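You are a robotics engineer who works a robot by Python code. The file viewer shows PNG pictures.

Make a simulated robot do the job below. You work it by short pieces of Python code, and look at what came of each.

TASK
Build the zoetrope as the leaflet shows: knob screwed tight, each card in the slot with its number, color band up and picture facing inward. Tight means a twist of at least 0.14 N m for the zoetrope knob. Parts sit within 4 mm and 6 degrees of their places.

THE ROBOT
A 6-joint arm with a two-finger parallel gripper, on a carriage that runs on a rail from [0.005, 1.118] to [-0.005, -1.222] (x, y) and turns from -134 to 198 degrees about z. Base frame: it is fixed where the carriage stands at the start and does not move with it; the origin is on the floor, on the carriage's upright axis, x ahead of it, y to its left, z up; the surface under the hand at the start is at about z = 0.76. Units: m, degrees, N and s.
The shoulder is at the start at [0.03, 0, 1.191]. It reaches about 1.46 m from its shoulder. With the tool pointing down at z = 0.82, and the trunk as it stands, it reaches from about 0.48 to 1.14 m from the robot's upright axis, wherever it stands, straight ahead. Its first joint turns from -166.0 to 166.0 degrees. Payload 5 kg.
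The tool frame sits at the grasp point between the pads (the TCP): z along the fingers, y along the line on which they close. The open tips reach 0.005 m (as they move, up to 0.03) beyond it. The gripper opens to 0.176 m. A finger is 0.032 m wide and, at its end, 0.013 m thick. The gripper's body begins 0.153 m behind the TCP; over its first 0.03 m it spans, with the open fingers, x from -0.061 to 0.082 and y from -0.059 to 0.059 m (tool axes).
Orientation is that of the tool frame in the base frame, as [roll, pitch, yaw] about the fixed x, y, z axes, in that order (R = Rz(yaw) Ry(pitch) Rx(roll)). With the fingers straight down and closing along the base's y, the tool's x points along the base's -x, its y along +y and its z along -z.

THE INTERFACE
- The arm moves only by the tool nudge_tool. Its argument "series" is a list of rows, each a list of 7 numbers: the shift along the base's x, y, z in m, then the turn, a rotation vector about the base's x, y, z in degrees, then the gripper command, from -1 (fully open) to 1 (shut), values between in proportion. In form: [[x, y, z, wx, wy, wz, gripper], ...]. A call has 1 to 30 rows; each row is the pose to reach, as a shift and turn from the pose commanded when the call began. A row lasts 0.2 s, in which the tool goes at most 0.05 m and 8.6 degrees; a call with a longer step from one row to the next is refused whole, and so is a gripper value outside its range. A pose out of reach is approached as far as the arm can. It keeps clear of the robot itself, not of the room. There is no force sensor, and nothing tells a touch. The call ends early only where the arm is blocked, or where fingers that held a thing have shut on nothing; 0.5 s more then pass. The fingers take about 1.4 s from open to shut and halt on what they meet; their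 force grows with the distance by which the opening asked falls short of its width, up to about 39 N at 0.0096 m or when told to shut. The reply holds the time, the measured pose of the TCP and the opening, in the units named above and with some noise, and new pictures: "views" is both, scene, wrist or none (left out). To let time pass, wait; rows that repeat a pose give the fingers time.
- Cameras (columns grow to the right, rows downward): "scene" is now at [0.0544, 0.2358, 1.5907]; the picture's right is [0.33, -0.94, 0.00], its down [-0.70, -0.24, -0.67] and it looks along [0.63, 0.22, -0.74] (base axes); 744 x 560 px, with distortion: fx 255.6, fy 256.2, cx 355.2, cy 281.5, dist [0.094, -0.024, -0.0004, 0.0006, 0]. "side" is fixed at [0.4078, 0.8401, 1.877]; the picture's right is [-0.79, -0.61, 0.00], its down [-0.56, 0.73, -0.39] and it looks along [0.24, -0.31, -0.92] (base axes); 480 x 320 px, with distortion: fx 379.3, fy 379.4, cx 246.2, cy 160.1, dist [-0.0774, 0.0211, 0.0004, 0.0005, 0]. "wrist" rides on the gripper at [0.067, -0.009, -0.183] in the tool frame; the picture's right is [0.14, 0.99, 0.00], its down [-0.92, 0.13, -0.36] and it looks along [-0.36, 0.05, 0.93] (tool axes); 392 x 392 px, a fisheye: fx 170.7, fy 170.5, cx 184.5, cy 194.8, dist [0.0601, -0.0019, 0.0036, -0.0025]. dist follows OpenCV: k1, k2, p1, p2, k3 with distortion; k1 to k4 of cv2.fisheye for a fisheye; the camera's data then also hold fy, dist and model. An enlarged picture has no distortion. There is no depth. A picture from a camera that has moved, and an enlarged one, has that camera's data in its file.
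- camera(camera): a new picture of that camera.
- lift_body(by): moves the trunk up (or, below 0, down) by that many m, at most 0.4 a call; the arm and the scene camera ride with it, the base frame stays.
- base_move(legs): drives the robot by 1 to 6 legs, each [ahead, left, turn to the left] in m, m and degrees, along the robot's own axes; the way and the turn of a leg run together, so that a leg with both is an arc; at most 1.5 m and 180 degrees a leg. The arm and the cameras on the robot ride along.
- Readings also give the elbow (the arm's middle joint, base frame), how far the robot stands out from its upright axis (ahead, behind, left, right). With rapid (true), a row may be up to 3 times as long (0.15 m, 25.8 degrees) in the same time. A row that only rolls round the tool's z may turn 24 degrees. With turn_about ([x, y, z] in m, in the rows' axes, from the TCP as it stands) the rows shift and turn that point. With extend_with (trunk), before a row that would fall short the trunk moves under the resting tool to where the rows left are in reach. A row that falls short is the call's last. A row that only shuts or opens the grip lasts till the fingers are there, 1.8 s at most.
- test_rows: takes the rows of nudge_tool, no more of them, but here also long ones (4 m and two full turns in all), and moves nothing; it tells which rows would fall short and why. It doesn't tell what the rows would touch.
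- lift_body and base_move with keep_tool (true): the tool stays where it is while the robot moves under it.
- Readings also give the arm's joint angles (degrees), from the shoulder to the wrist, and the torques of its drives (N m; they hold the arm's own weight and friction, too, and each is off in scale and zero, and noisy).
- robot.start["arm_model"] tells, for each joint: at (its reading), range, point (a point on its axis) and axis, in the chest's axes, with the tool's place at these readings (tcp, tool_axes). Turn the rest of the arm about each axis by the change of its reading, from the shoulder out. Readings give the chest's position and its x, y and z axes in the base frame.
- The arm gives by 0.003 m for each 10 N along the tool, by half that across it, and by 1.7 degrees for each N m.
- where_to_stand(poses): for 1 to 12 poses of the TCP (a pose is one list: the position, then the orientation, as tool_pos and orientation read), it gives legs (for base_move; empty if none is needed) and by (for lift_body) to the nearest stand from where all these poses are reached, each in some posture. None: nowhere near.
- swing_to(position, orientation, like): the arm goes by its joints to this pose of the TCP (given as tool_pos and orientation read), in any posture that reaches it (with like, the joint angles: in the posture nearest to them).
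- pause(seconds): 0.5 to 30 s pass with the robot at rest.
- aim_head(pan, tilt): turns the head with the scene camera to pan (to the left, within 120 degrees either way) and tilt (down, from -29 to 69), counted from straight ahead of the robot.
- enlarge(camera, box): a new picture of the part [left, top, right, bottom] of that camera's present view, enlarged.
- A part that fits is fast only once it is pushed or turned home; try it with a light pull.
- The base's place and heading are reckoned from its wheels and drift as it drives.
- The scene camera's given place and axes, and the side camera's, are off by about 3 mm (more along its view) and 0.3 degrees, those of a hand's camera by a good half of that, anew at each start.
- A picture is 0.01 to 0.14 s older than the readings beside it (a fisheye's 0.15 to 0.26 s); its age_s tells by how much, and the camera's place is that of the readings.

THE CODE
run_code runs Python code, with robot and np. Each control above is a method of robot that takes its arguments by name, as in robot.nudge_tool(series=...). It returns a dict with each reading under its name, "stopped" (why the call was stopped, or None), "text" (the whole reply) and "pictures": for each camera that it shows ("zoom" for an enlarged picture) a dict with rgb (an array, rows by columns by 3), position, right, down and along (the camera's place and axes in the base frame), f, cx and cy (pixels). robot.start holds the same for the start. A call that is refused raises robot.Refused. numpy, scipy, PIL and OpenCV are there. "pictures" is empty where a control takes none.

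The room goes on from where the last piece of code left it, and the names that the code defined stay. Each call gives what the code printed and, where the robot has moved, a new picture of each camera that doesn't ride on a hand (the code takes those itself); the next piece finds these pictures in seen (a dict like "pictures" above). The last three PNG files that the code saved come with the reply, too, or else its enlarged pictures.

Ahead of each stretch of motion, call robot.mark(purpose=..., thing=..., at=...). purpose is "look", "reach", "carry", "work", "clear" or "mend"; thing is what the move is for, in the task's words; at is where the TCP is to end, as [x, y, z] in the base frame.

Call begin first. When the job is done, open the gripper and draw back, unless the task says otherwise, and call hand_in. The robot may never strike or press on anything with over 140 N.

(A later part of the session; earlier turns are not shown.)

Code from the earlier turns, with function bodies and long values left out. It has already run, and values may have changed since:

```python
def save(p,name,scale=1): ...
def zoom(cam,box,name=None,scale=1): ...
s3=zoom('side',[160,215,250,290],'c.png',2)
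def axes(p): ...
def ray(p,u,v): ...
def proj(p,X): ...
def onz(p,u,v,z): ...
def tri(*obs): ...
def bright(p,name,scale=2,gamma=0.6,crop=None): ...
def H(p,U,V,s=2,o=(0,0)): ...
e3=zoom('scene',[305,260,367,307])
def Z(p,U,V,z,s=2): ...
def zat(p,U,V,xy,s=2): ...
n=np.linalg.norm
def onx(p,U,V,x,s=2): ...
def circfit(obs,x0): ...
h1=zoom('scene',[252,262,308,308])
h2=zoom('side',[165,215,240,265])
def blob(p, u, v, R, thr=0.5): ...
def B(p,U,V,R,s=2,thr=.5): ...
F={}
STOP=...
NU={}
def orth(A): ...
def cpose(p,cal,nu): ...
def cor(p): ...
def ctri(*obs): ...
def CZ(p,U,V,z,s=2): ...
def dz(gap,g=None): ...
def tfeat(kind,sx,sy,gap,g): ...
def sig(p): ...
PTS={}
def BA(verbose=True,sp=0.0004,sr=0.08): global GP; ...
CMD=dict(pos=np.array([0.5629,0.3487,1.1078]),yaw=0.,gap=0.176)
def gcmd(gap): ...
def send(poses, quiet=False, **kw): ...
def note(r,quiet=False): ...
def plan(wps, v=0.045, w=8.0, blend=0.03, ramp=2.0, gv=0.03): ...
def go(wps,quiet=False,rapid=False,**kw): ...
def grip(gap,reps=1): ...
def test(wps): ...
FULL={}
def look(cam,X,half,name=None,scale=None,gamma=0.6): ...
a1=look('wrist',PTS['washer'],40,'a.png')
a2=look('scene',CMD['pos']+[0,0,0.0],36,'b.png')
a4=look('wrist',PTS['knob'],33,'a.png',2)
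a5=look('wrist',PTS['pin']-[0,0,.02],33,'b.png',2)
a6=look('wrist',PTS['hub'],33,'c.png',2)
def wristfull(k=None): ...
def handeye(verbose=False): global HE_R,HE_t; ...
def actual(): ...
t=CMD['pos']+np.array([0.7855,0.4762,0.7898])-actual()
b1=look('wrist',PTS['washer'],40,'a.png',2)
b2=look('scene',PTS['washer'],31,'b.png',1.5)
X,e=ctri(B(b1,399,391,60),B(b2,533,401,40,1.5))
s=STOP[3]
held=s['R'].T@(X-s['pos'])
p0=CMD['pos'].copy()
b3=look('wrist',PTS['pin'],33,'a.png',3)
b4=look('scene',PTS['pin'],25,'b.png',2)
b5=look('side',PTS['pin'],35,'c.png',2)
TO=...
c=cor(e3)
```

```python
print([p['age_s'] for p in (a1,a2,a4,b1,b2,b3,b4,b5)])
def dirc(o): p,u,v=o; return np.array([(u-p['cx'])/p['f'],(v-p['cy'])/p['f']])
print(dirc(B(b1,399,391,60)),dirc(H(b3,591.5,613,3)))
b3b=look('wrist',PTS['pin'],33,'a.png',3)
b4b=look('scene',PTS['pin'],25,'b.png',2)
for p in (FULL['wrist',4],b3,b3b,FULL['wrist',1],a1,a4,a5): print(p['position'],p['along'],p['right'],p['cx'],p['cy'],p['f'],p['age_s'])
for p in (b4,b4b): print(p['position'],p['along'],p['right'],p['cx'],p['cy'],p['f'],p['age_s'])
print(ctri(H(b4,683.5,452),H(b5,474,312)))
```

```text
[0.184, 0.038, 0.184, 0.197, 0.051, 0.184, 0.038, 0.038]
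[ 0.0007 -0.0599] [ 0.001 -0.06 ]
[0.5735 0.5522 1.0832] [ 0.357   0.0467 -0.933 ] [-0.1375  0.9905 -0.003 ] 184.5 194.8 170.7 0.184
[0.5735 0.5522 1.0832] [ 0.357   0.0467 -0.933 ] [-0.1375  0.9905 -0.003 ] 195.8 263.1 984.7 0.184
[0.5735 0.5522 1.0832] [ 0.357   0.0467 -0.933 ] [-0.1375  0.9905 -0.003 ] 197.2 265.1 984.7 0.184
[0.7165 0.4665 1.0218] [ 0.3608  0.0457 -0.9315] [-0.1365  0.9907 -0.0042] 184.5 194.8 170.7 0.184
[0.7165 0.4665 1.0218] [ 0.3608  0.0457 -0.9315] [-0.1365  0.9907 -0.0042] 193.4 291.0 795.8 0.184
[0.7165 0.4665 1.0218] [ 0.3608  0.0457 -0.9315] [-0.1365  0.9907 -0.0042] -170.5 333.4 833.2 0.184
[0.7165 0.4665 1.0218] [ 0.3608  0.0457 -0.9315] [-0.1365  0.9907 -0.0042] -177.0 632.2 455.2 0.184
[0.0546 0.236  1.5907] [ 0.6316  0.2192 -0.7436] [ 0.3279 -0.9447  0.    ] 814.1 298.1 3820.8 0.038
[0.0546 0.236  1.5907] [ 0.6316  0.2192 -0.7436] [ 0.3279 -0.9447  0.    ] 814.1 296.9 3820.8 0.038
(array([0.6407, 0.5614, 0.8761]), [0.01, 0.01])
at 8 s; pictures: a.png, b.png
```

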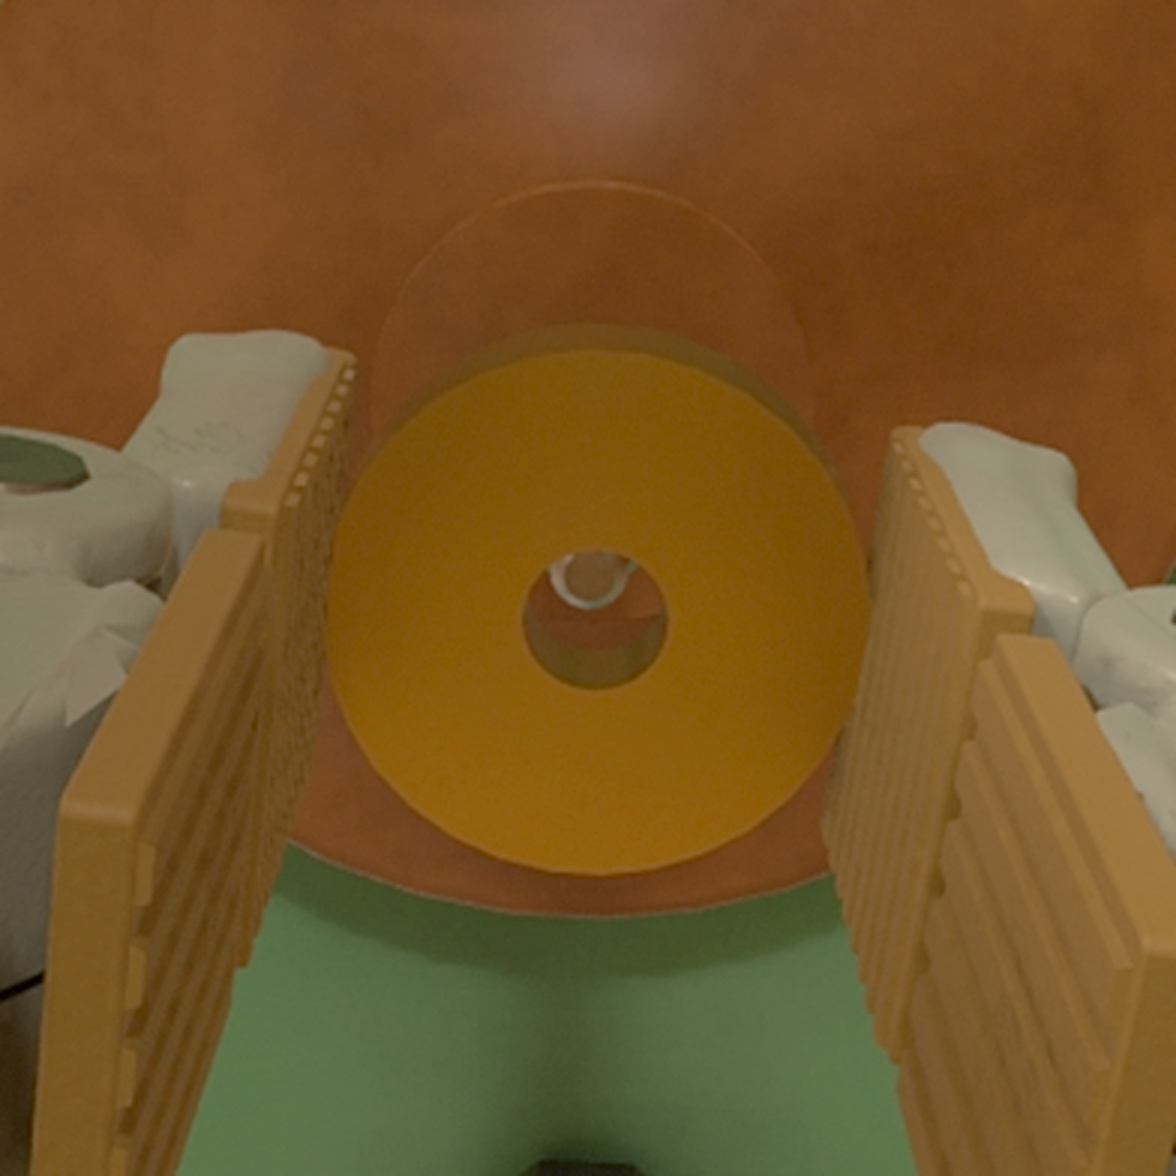

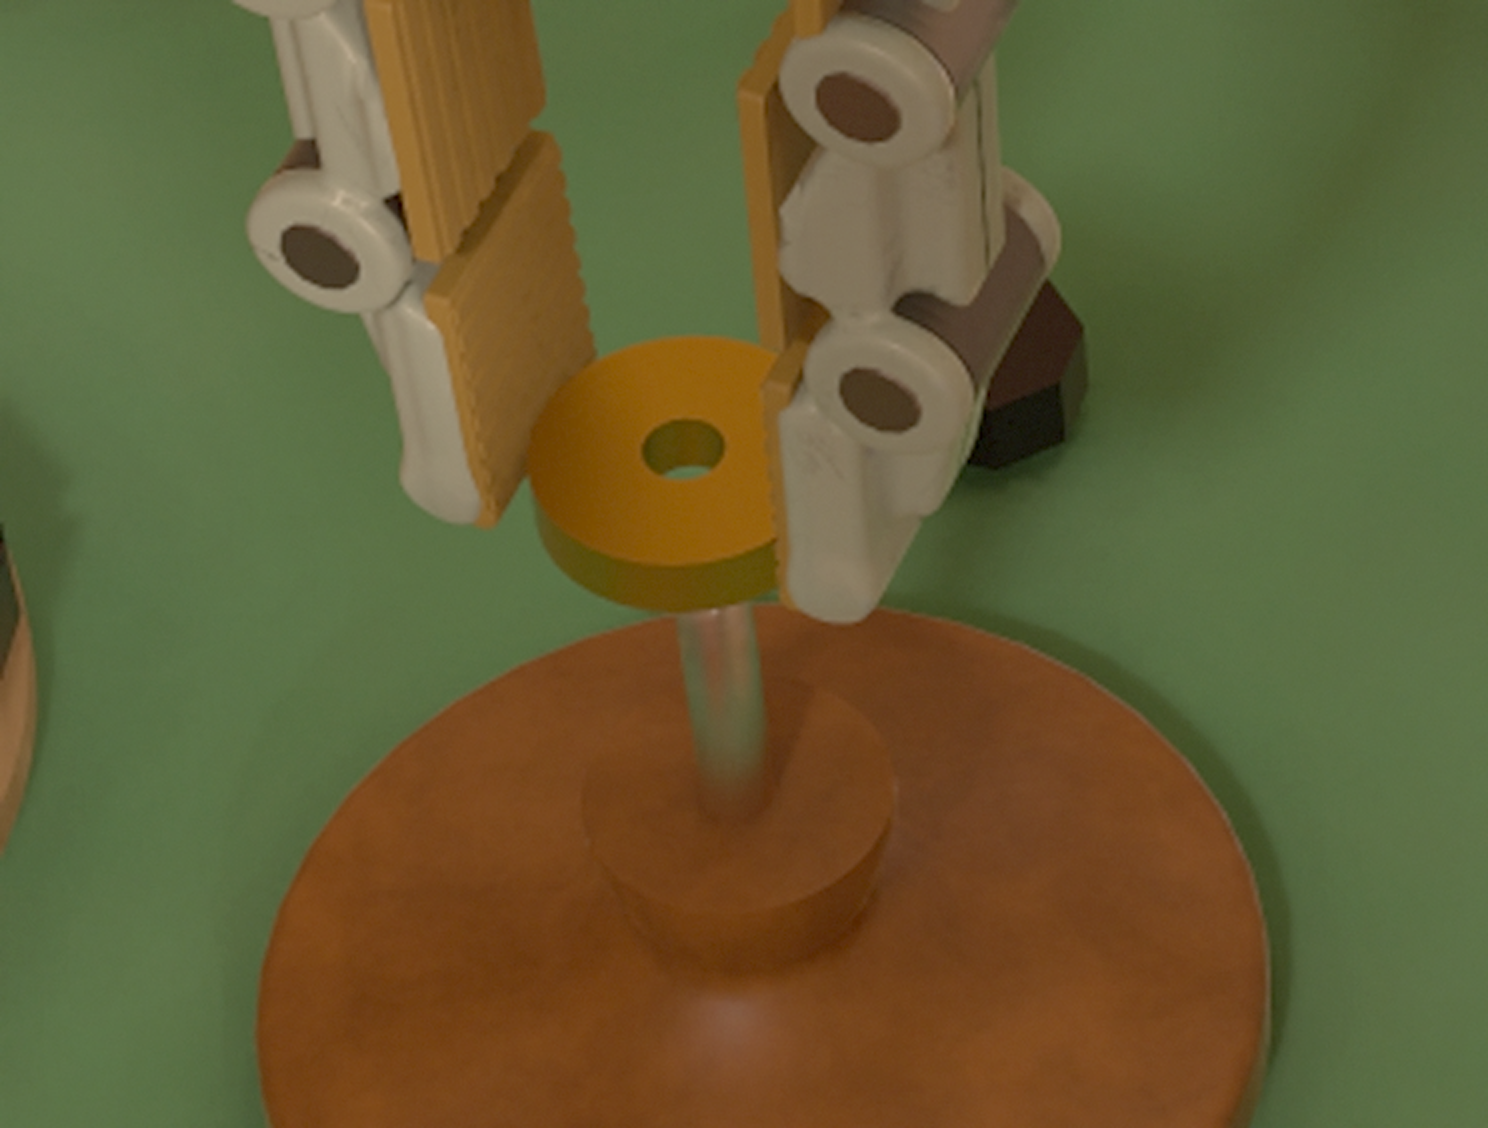

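```python
def rel(*ds,yaw=None,gap=None,v=0.012,**kw):
    p=CMD['pos']; return go([(*(p+np.array(d[:3])),CMD['yaw'] if yaw is None else yaw,CMD['gap'] if gap is None else gap,v) for d in ds],**kw)
r=rel((0.0015,-0.0004,-0.003),(0.0015,-0.0004,-0.018),v=0.008,ramp=1)
print(actual())
b6=look('wrist',PTS['pin'],33,'a.png',3)
b7=look('scene',PTS['pin'],25,'b.png',2)
```

```text
[5] t=8.7 cmd [0.643  0.5606 0.882 ] 0.0 err mm [-0.5 -0.4  1.1] deg [-0.2  0.1  0. ] gap 0.0397 
    q [-42.5, 49.8, 0.0, 95.3, -0.1, 35.0, 42.6] tq [-2.31, -50.01, 1.94, -14.85, -0.13, 0.01, 0.31] chest [0.0006, -0.0003, 1.19]
[0.6427 0.5603 0.8815]
at 9 s; pictures: scene, side, a.png, b.png
```

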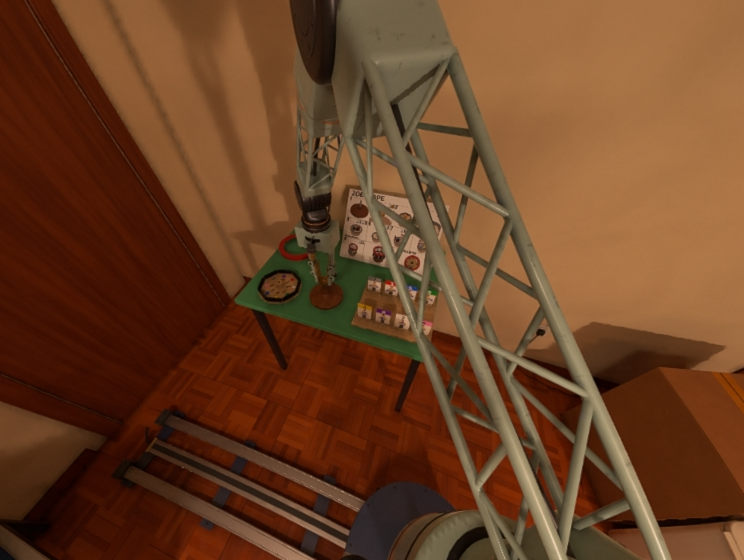

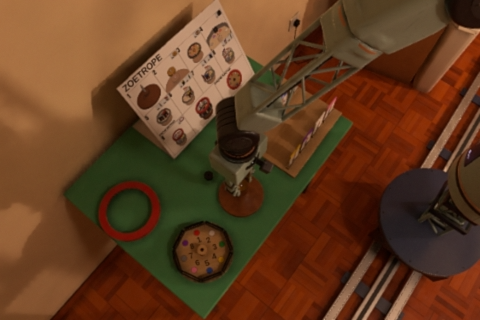

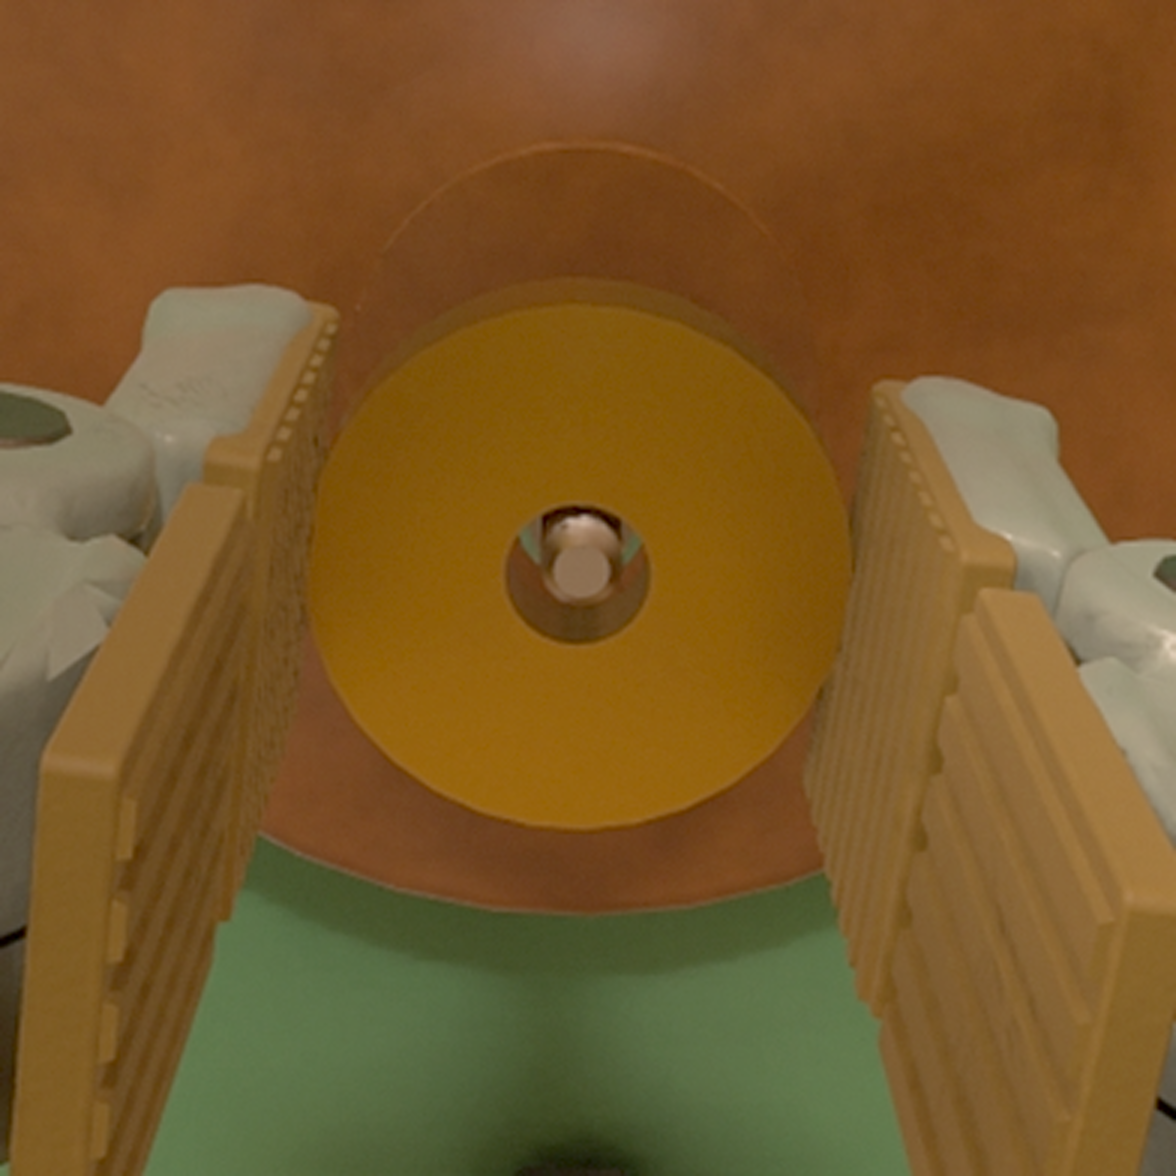

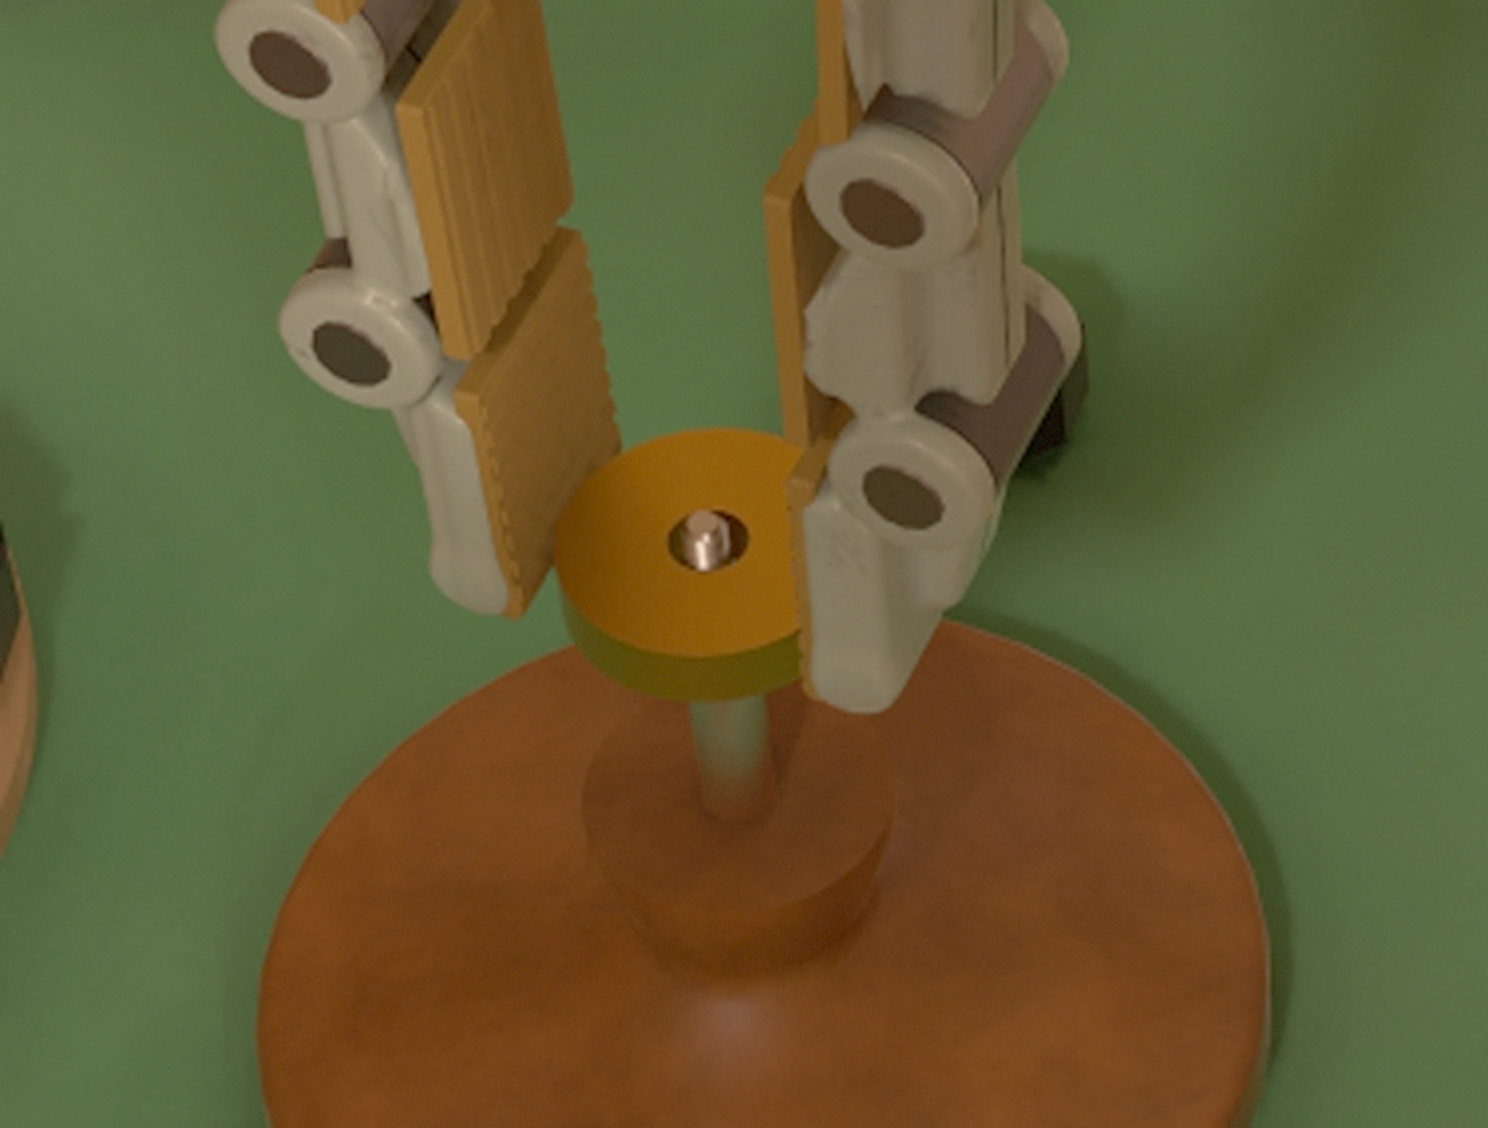

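```python
Pp,_=ctri(H(b6,581,572,3),H(b7,703,523)); Pw,_=ctri(H(b6,577.5,573,3),H(b7,708,540.5)); d=Pp-Pw; print(Pp,Pw,d*1000)
assert n(d[:2])<0.0015
F['pin']+=[H(b6,581,572,3),H(b7,703,523)]
TO+=[('d1',1,1,H(b7,289,65),1),('d2',1,1,H(b7,351,353),1),('d1',1,-1,H(b7,882,214),1),('d2',1,-1,H(b7,903,497),1)]
dzz=(0.8073+0.008)-(PTS['pin'][2]-d[2])+0.0005
print(dzz)
p=CMD['pos'].copy()
r=go([(p[0]+d[0]*.9,p[1]+d[1]*.9,p[2]-0.001,0,0.034,0.002),(p[0]+d[0]*.9,p[1]+d[1]*.9,p[2]-0.010,0,0.034,0.004),(p[0]+d[0]*.9,p[1]+d[1]*.9,p[2]+dzz,0,0.034,0.009)],ramp=1)
print(actual())
b8=look('wrist',PTS['pin']-[0,0,.03],40,'a.png',2)
b9=look('scene',PTS['pin']-[0,0,.02],25,'b.png',1.5)
```

```text
[0.6408 0.5601 0.8625] [0.6422 0.5602 0.8577] [-1.4635 -0.1535  4.7945]
-0.040164690871274
[6] t=10.8 cmd [0.6417 0.5605 0.8418] 0.0 err mm [-0.1 -0.5  1.1] deg [-0.2  0.   0. ] gap 0.0374 
    q [-42.5, 52.5, 0.0, 95.5, -0.1, 32.1, 42.6] tq [-3.05, -49.42, 1.92, -13.03, -0.12, 0.06, 0.33] chest [0.0005, -0.0005, 1.19]
[0.6414 0.5601 0.8429]
at 11 s; pictures: scene, side, a.png, b.png
```

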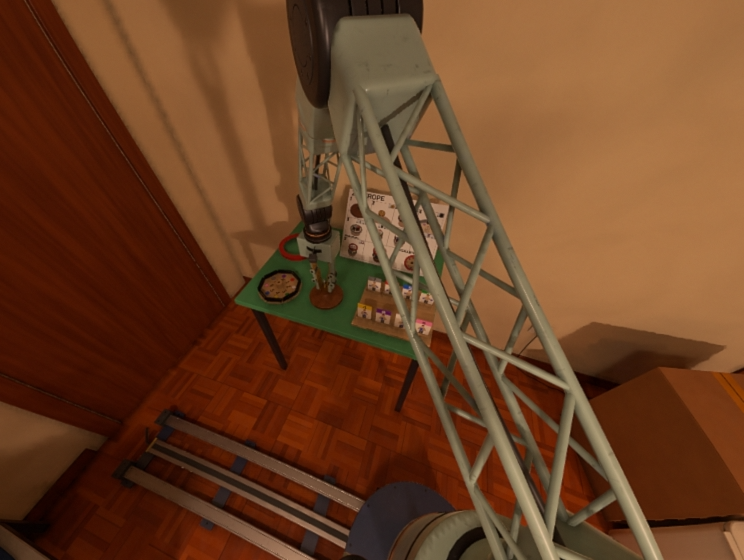

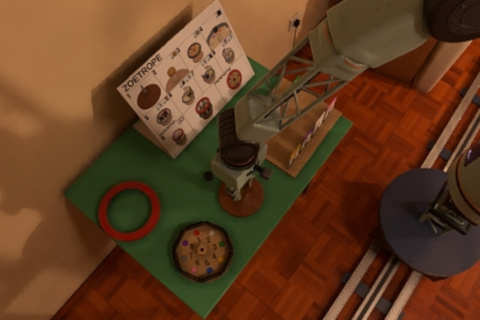

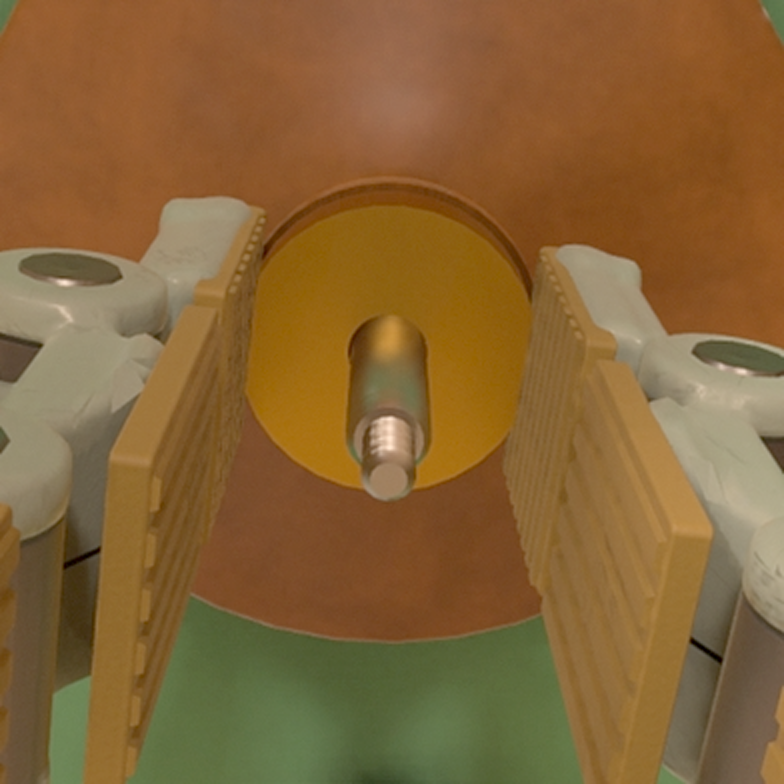

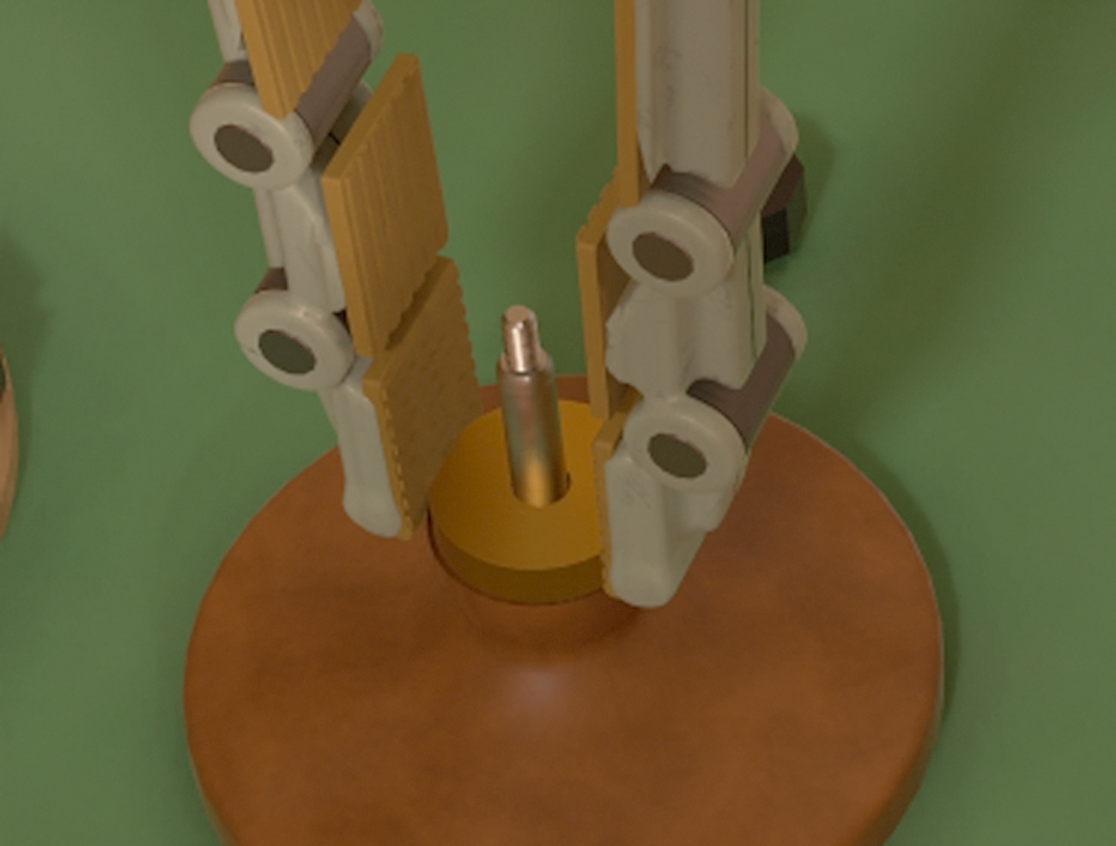

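```python
F['pin']+=[H(b8,389,480)]
F['pin'][0]=H(b9,518,313.5,1.5)
robot.mark(purpose='clear',thing='washer',at=[0.642,0.5605,0.915])
r=grip(0.052)
robot.mark(purpose='reach',thing='drum',at=[0.6226,0.7644,0.80])
p=CMD['pos'].copy()
r=go([(p[0],p[1],0.93,0,0.052,0.03),(0.6230,0.7644,0.90,0,0.052),(0.6230,0.7644,0.835,0,0.052,0.025)])
print(actual())
c1=look('wrist',PTS['hub']-[0,0,.02],60,'a.png',3)
c2=look('scene',PTS['hub']+[0,0,.02],31,'b.png',2)
c3=look('scene',PTS['pin']-[0,0,.03],20,'c.png',2)
```

```text
[7] t=11.3 cmd [0.6417 0.5605 0.8418] 0.0 err mm [0.8 0.2 1. ] deg [-0.2  0.   0. ] gap 0.0518 
    q [-42.5, 52.6, 0.0, 95.5, -0.1, 32.0, 42.6] tq [-3.08, -50.19, 1.98, -13.03, -0.1, 0.03, 0.32] chest [0.0005, -0.0004, 1.19]
[8] t=14.4 cmd [0.623  0.7644 0.835 ] 0.0 err mm [0.3 0.1 0.4] deg [-0.2  0.   0. ] gap 0.0518 
    q [-52.2, 61.9, 0.0, 71.2, -0.1, 47.0, 52.3] tq [-2.56, -56.43, 1.88, -17.23, -0.02, 0.11, 0.3] chest [0.0004, -0.0005, 1.19]
[0.6232 0.7652 0.8356]
at 14 s; pictures: scene, side, a.png, b.png, c.png
```

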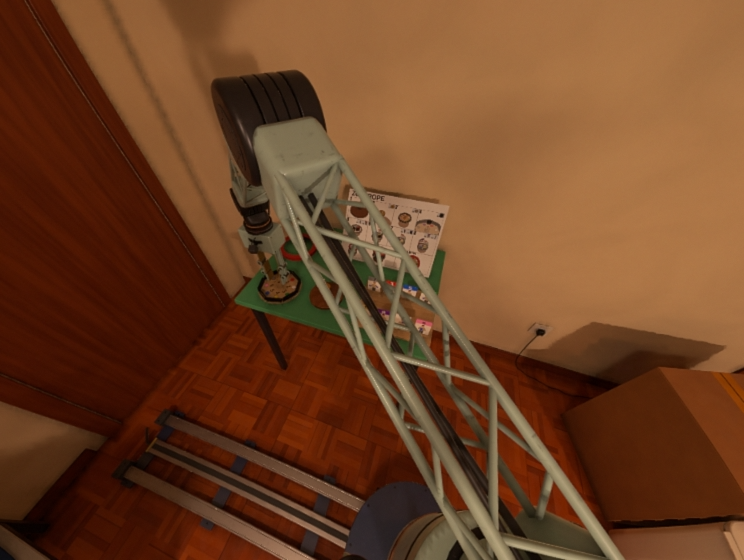

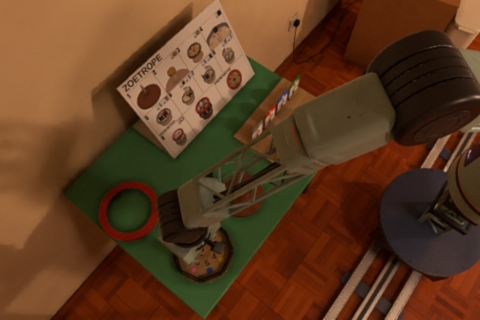

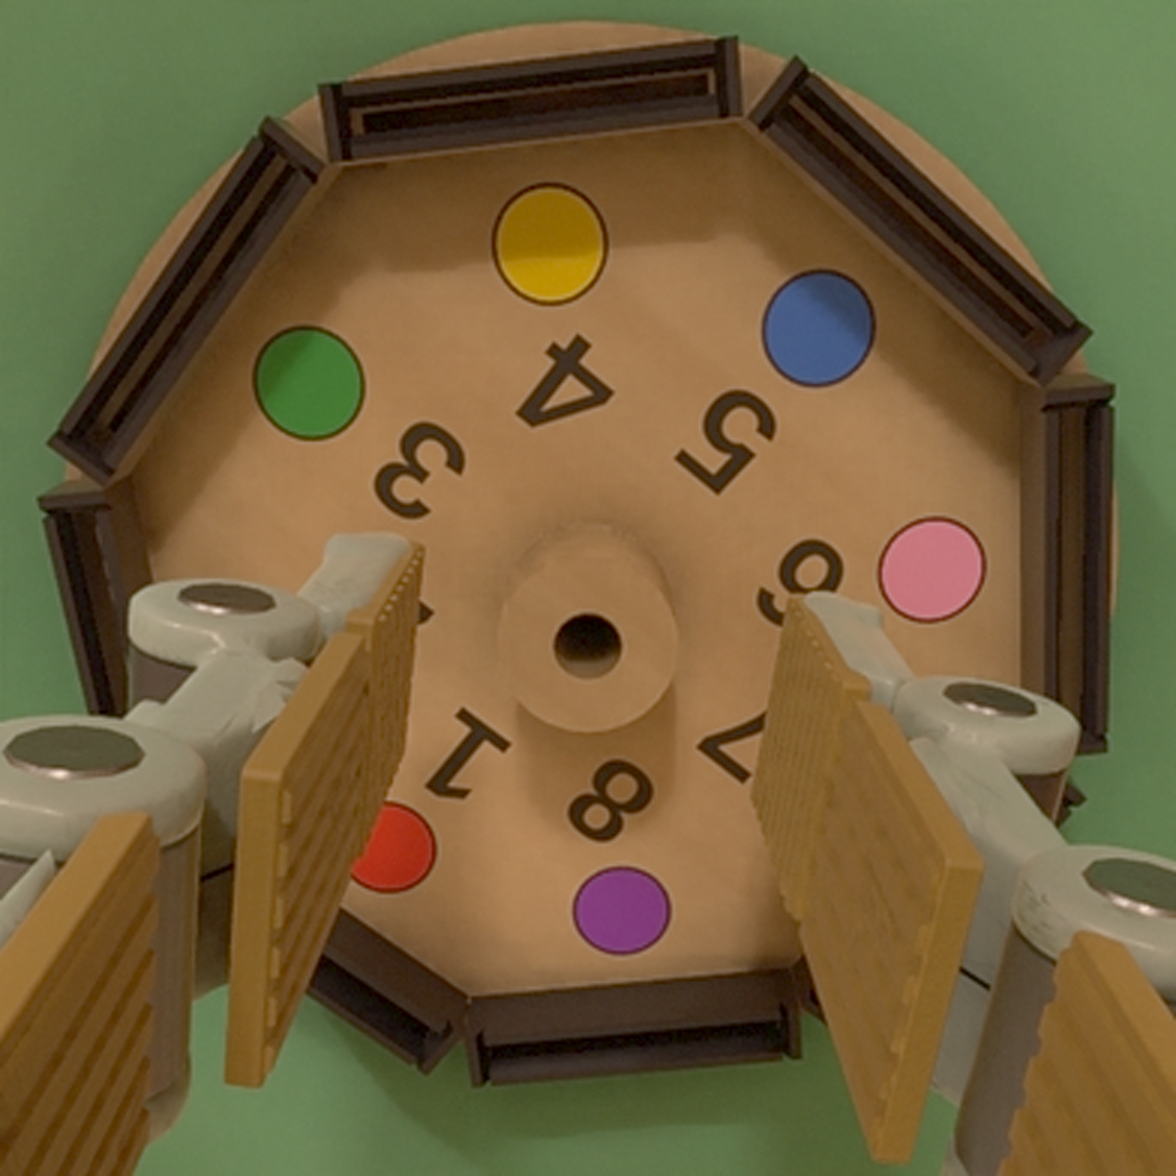

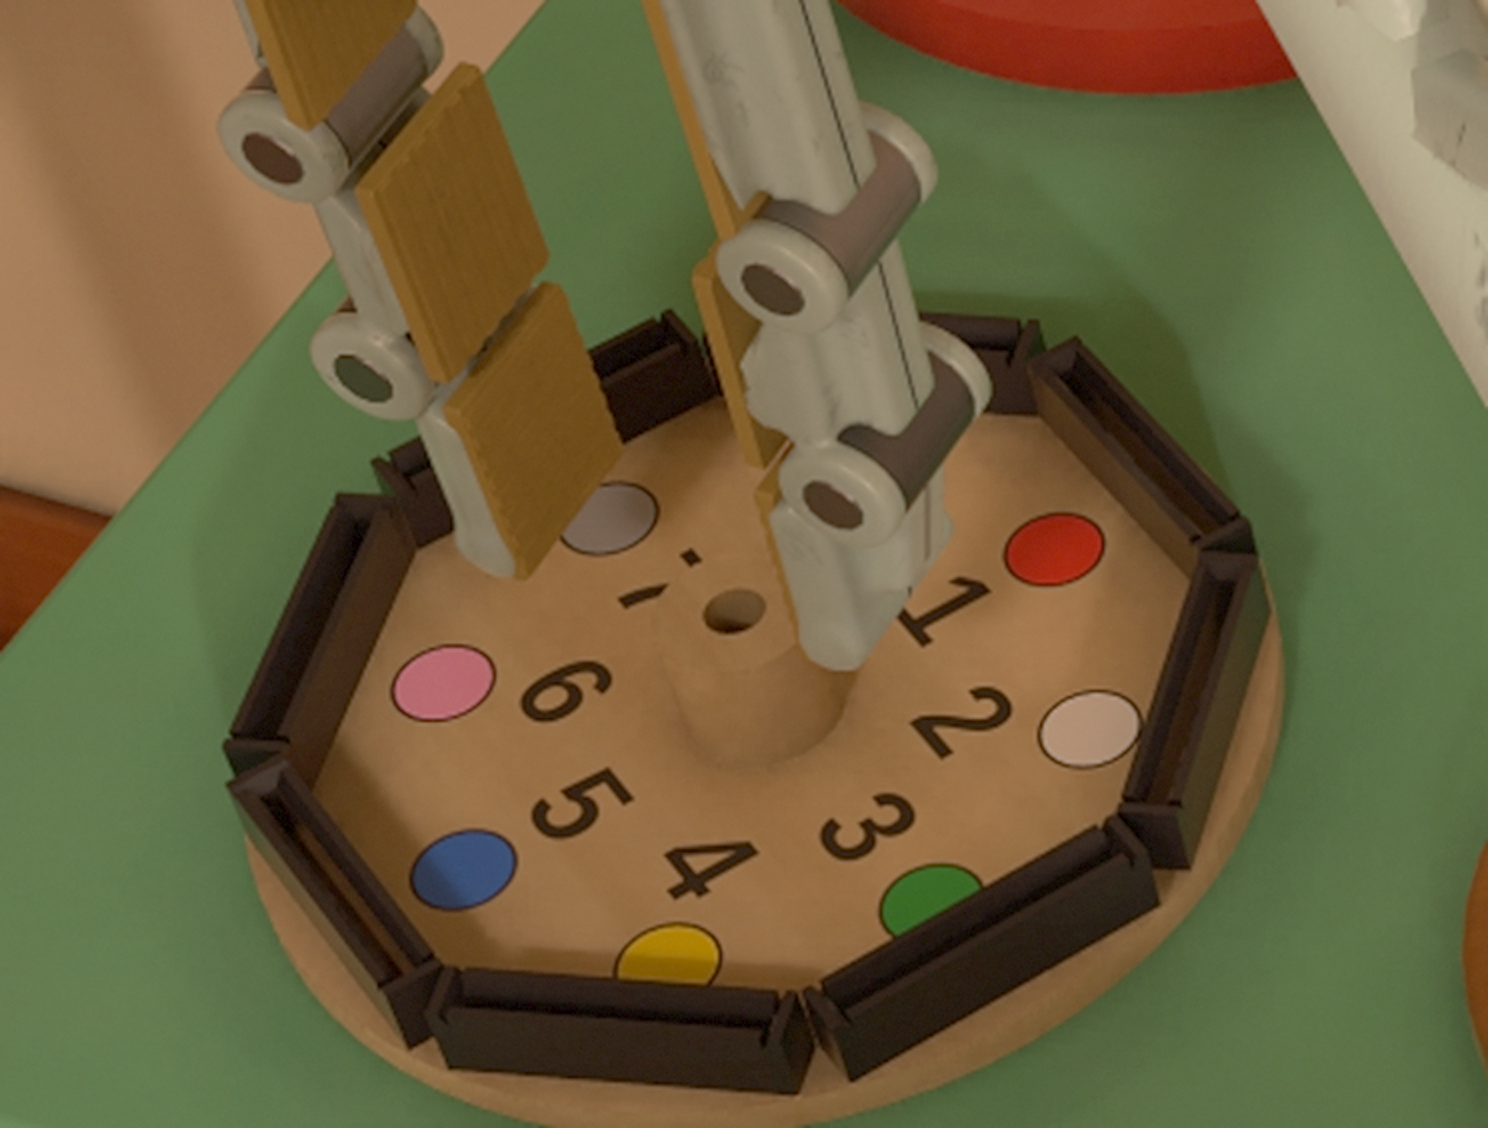

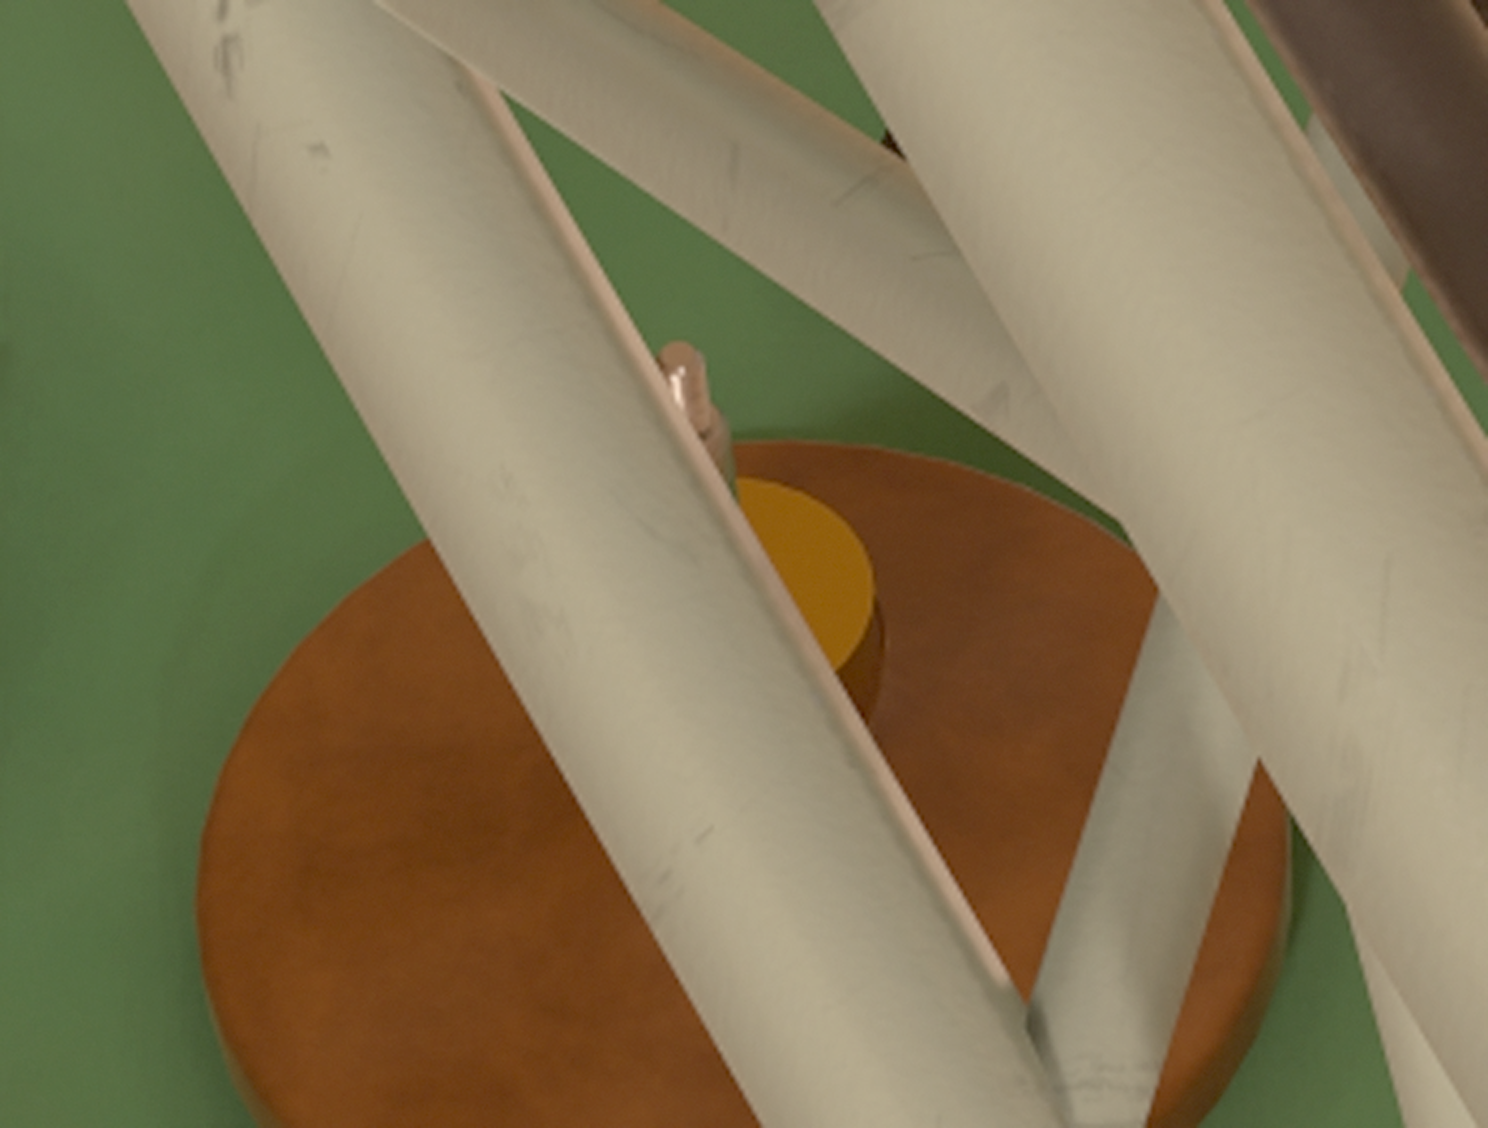

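```python
F['pin']+=[H(c3,679,354)]
F['hub']+=[H(c1,588,646,3),H(c2,735,611)]
F['blue']+=[H(c1,818.5,327.5,3)];F['pink']+=[H(c1,932,569,3)];F['purple']+=[H(c1,621.5,910.5,3)]
F['yellow']=[H(c1,549.5,244,3),H(h2,1073,848,3),H(a6,530,488)]
F['dgreen']=[H(c1,309,382.5,3),H(h2,1088,553,3)]
TO+=[('d1',1,1,H(c2,272,160),1),('d2',1,1,H(c2,363,379),1),('d1',1,-1,H(c2,772,290),1),('d2',1,-1,H(c2,832,505),1),
     ('d2',1,-1,H(c1,227,599,3),2),('d2',1,1,H(c1,989,700,3),2),('d1',1,-1,H(c1,73,753,3),2)]
BA(sp=0.0005)
dots=['red','white','dgreen','yellow','blue','pink','grey','purple']
DP=np.array([PTS[k] for k in dots]); dc=DP.mean(0)
ang=np.degrees(np.arctan2(DP[:,1]-dc[1],DP[:,0]-dc[0]))+45*np.arange(8); ang=(ang+180)%360-180
print(dc,n(DP-dc,axis=1),ang); th0=ang.mean()
def slotframe(X,k):
    a=np.radians(th0-45*(k-1)); d=X-dc; return np.array([d[0]*np.cos(a)+d[1]*np.sin(a),-d[0]*np.sin(a)+d[1]*np.cos(a),d[2]])*1000
# slot 8 end wall top corners
for nm,o,k in [('8 outer L',[H(c1,803,1057,3),H(h1,695,179)],8),('8 outer R',[H(c1,472,1086,3),H(h1,1018,200)],8),('8 foot L',[H(c1,798,965,3),H(h1,692,274)],8),
   ('4 out',[H(c1,318,87,3),H(h1,758,932)],4),('4 out',[H(c1,737,37,3),H(h1,397,905)],4),('6 out',[H(c1,1113,386,3),H(h1,191,628),H(s3,436,567)],6),('5 out',[H(c1,1092,331,3),H(h1,194,670)],5)]:
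    X,e=ctri(*o); print(nm,slotframe(X,k),e)
for q in [(350,110),(350,137),(714,68),(716,95)]: print(slotframe(CZ(c1,*q,dc[2]+0.006,3),4))
for q in [(340,88),(342,160),(718,42),(722,115)]: print(slotframe(CZ(c1,*q,dc[2]+0.017,3),4))
```

```text
cost 38.971739469762156 177
scene [ 4.2797  2.2796 -2.0747] [ 0.1588 -0.0729 -0.0394]
side [ 3.3628 -1.4017  0.7373] [-0.0744  0.0508  0.0418]
wrist [-0.0082  0.7457  3.2346] [ 0.0448  0.05   -0.0746]
stop 0 [0.3845 0.2071 0.0506] [ 0.0789 -0.0309 -0.0541]
stop 1 [-0.8526 -0.5055  0.1111] [0.0391 0.0076 0.0093]
stop 4 [0.3303 0.0813 0.8938] [-0.077   0.0381 -0.0192]
stop 5 [ 0.7445  0.4929 -0.3029] [-0.0144 -0.0474 -0.0191]
stop 6 [-0.0519  0.2822 -0.0055] [-0.0023 -0.0004  0.0001]
stop 8 [-0.59   -0.384  -0.5982] [-0.0012  0.0041  0.0191]
G [ 0.0172  0.0191  0.0178 -0.0895 -0.0397  0.0896  0.026   0.016   0.005 ]
washer [0.7846 0.4757 0.7673] [0.5271 0.3649 1.0821]
knob [0.7589 0.575  0.7761] [0.4474 0.3562 0.9405]
pin [0.6419 0.5605 0.8616] [0.3247 0.2526 0.7605]
hub [0.6226 0.7639 0.79  ] [0.4369 0.4154 0.9079]
red [0.6722 0.734  0.7649] [0.5251 0.4341 1.1131]
white [0.6363 0.7075 0.7652] [0.4936 0.411  1.0796]
blue [0.5731 0.7939 0.7648] [0.4582 0.4757 0.9842]
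pink [0.6087 0.8203 0.765 ] [0.4838 0.505  0.9951]
purple [0.679  0.7778 0.7647] [0.4952 0.4491 0.9696]
wh4 [0.6404 0.5609 0.877 ] [0.4332 0.2841 1.0305]
yellow [0.5662 0.7501 0.7648] [0.4353 0.4292 0.9827]
dgreen [0.5927 0.7142 0.7639] [1.0547 0.9469 6.2979]
big ('g5a', 'side', 0, array([ 0.1088, -3.2473]))
[0.6226 0.7639 0.7648] [0.0579 0.058  0.0581 0.058  0.0579 0.058  0.0581 0.0581] [-31.1511 -31.3676 -31.0557 -31.2236 -31.1794 -31.1543 -31.1977 -31.173 ]
8 outer L [84.2744 30.166  13.323 ] [0.01, 0.01]
8 outer R [ 83.106  -29.8911  14.8809] [0.09, 0.09]
8 foot L [73.9526 31.3771 -1.3319] [0.51, 0.51]
4 out [82.7106 29.9802 14.0429] [0.03, 0.03]
4 out [ 82.9309 -29.7907  14.4316] [0.07, 0.07]
6 out [82.0058 30.9069 17.4178] [1.16, 0.19, 1.22]
5 out [ 83.0353 -29.6727  14.8045] [0.06, 0.06]
[79.7612 27.0575  6.    ]
[76.125 27.651  6.   ]
[ 79.7853 -26.8732   6.    ]
[ 76.1537 -26.8962   6.    ]
[82.0639 26.4294 17.    ]
[72.7728 27.6795 17.    ]
[ 82.3572 -26.8183  17.    ]
[ 73.0106 -26.6931  17.    ]
at 14 s; pictures: none, as the robot has not moved
```

```python
r=go([(0.6227,0.7637,0.7995,0,0.042,0.02)],ramp=1.5)
r=grip(0.018)
print(actual())
c4=look('wrist',PTS['hub']-[0,0,.02],66,'a.png',3)
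c5=look('scene',PTS['hub']+[0,0,.01],31,'b.png',1.5)
```

```text
[9] t=15.5 cmd [0.6227 0.7637 0.7995] 0.0 err mm [ 1.  -0.3  0.7] deg [-0.3  0.   0. ] gap 0.0436 
    q [-52.2, 64.1, 0.0, 71.1, -0.1, 45.0, 52.3] tq [-2.87, -58.68, 2.05, -17.52, -0.07, 0.14, 0.38] chest [0.0007, -0.0003, 1.19]
[10] t=16.3 cmd [0.6227 0.7637 0.7995] 0.0 err mm [ 1.  -0.7  1.3] deg [-0.2  0.   0. ] gap 0.0273 
    q [-52.2, 64.0, 0.0, 71.1, -0.1, 45.0, 52.3] tq [-2.64, -57.31, 1.59, -16.64, -0.05, 0.08, 0.3] chest [0.0006, -0.0004, 1.19]
[0.6231 0.7633 0.8008]
at 16 s; pictures: scene, side, a.png, b.png
```

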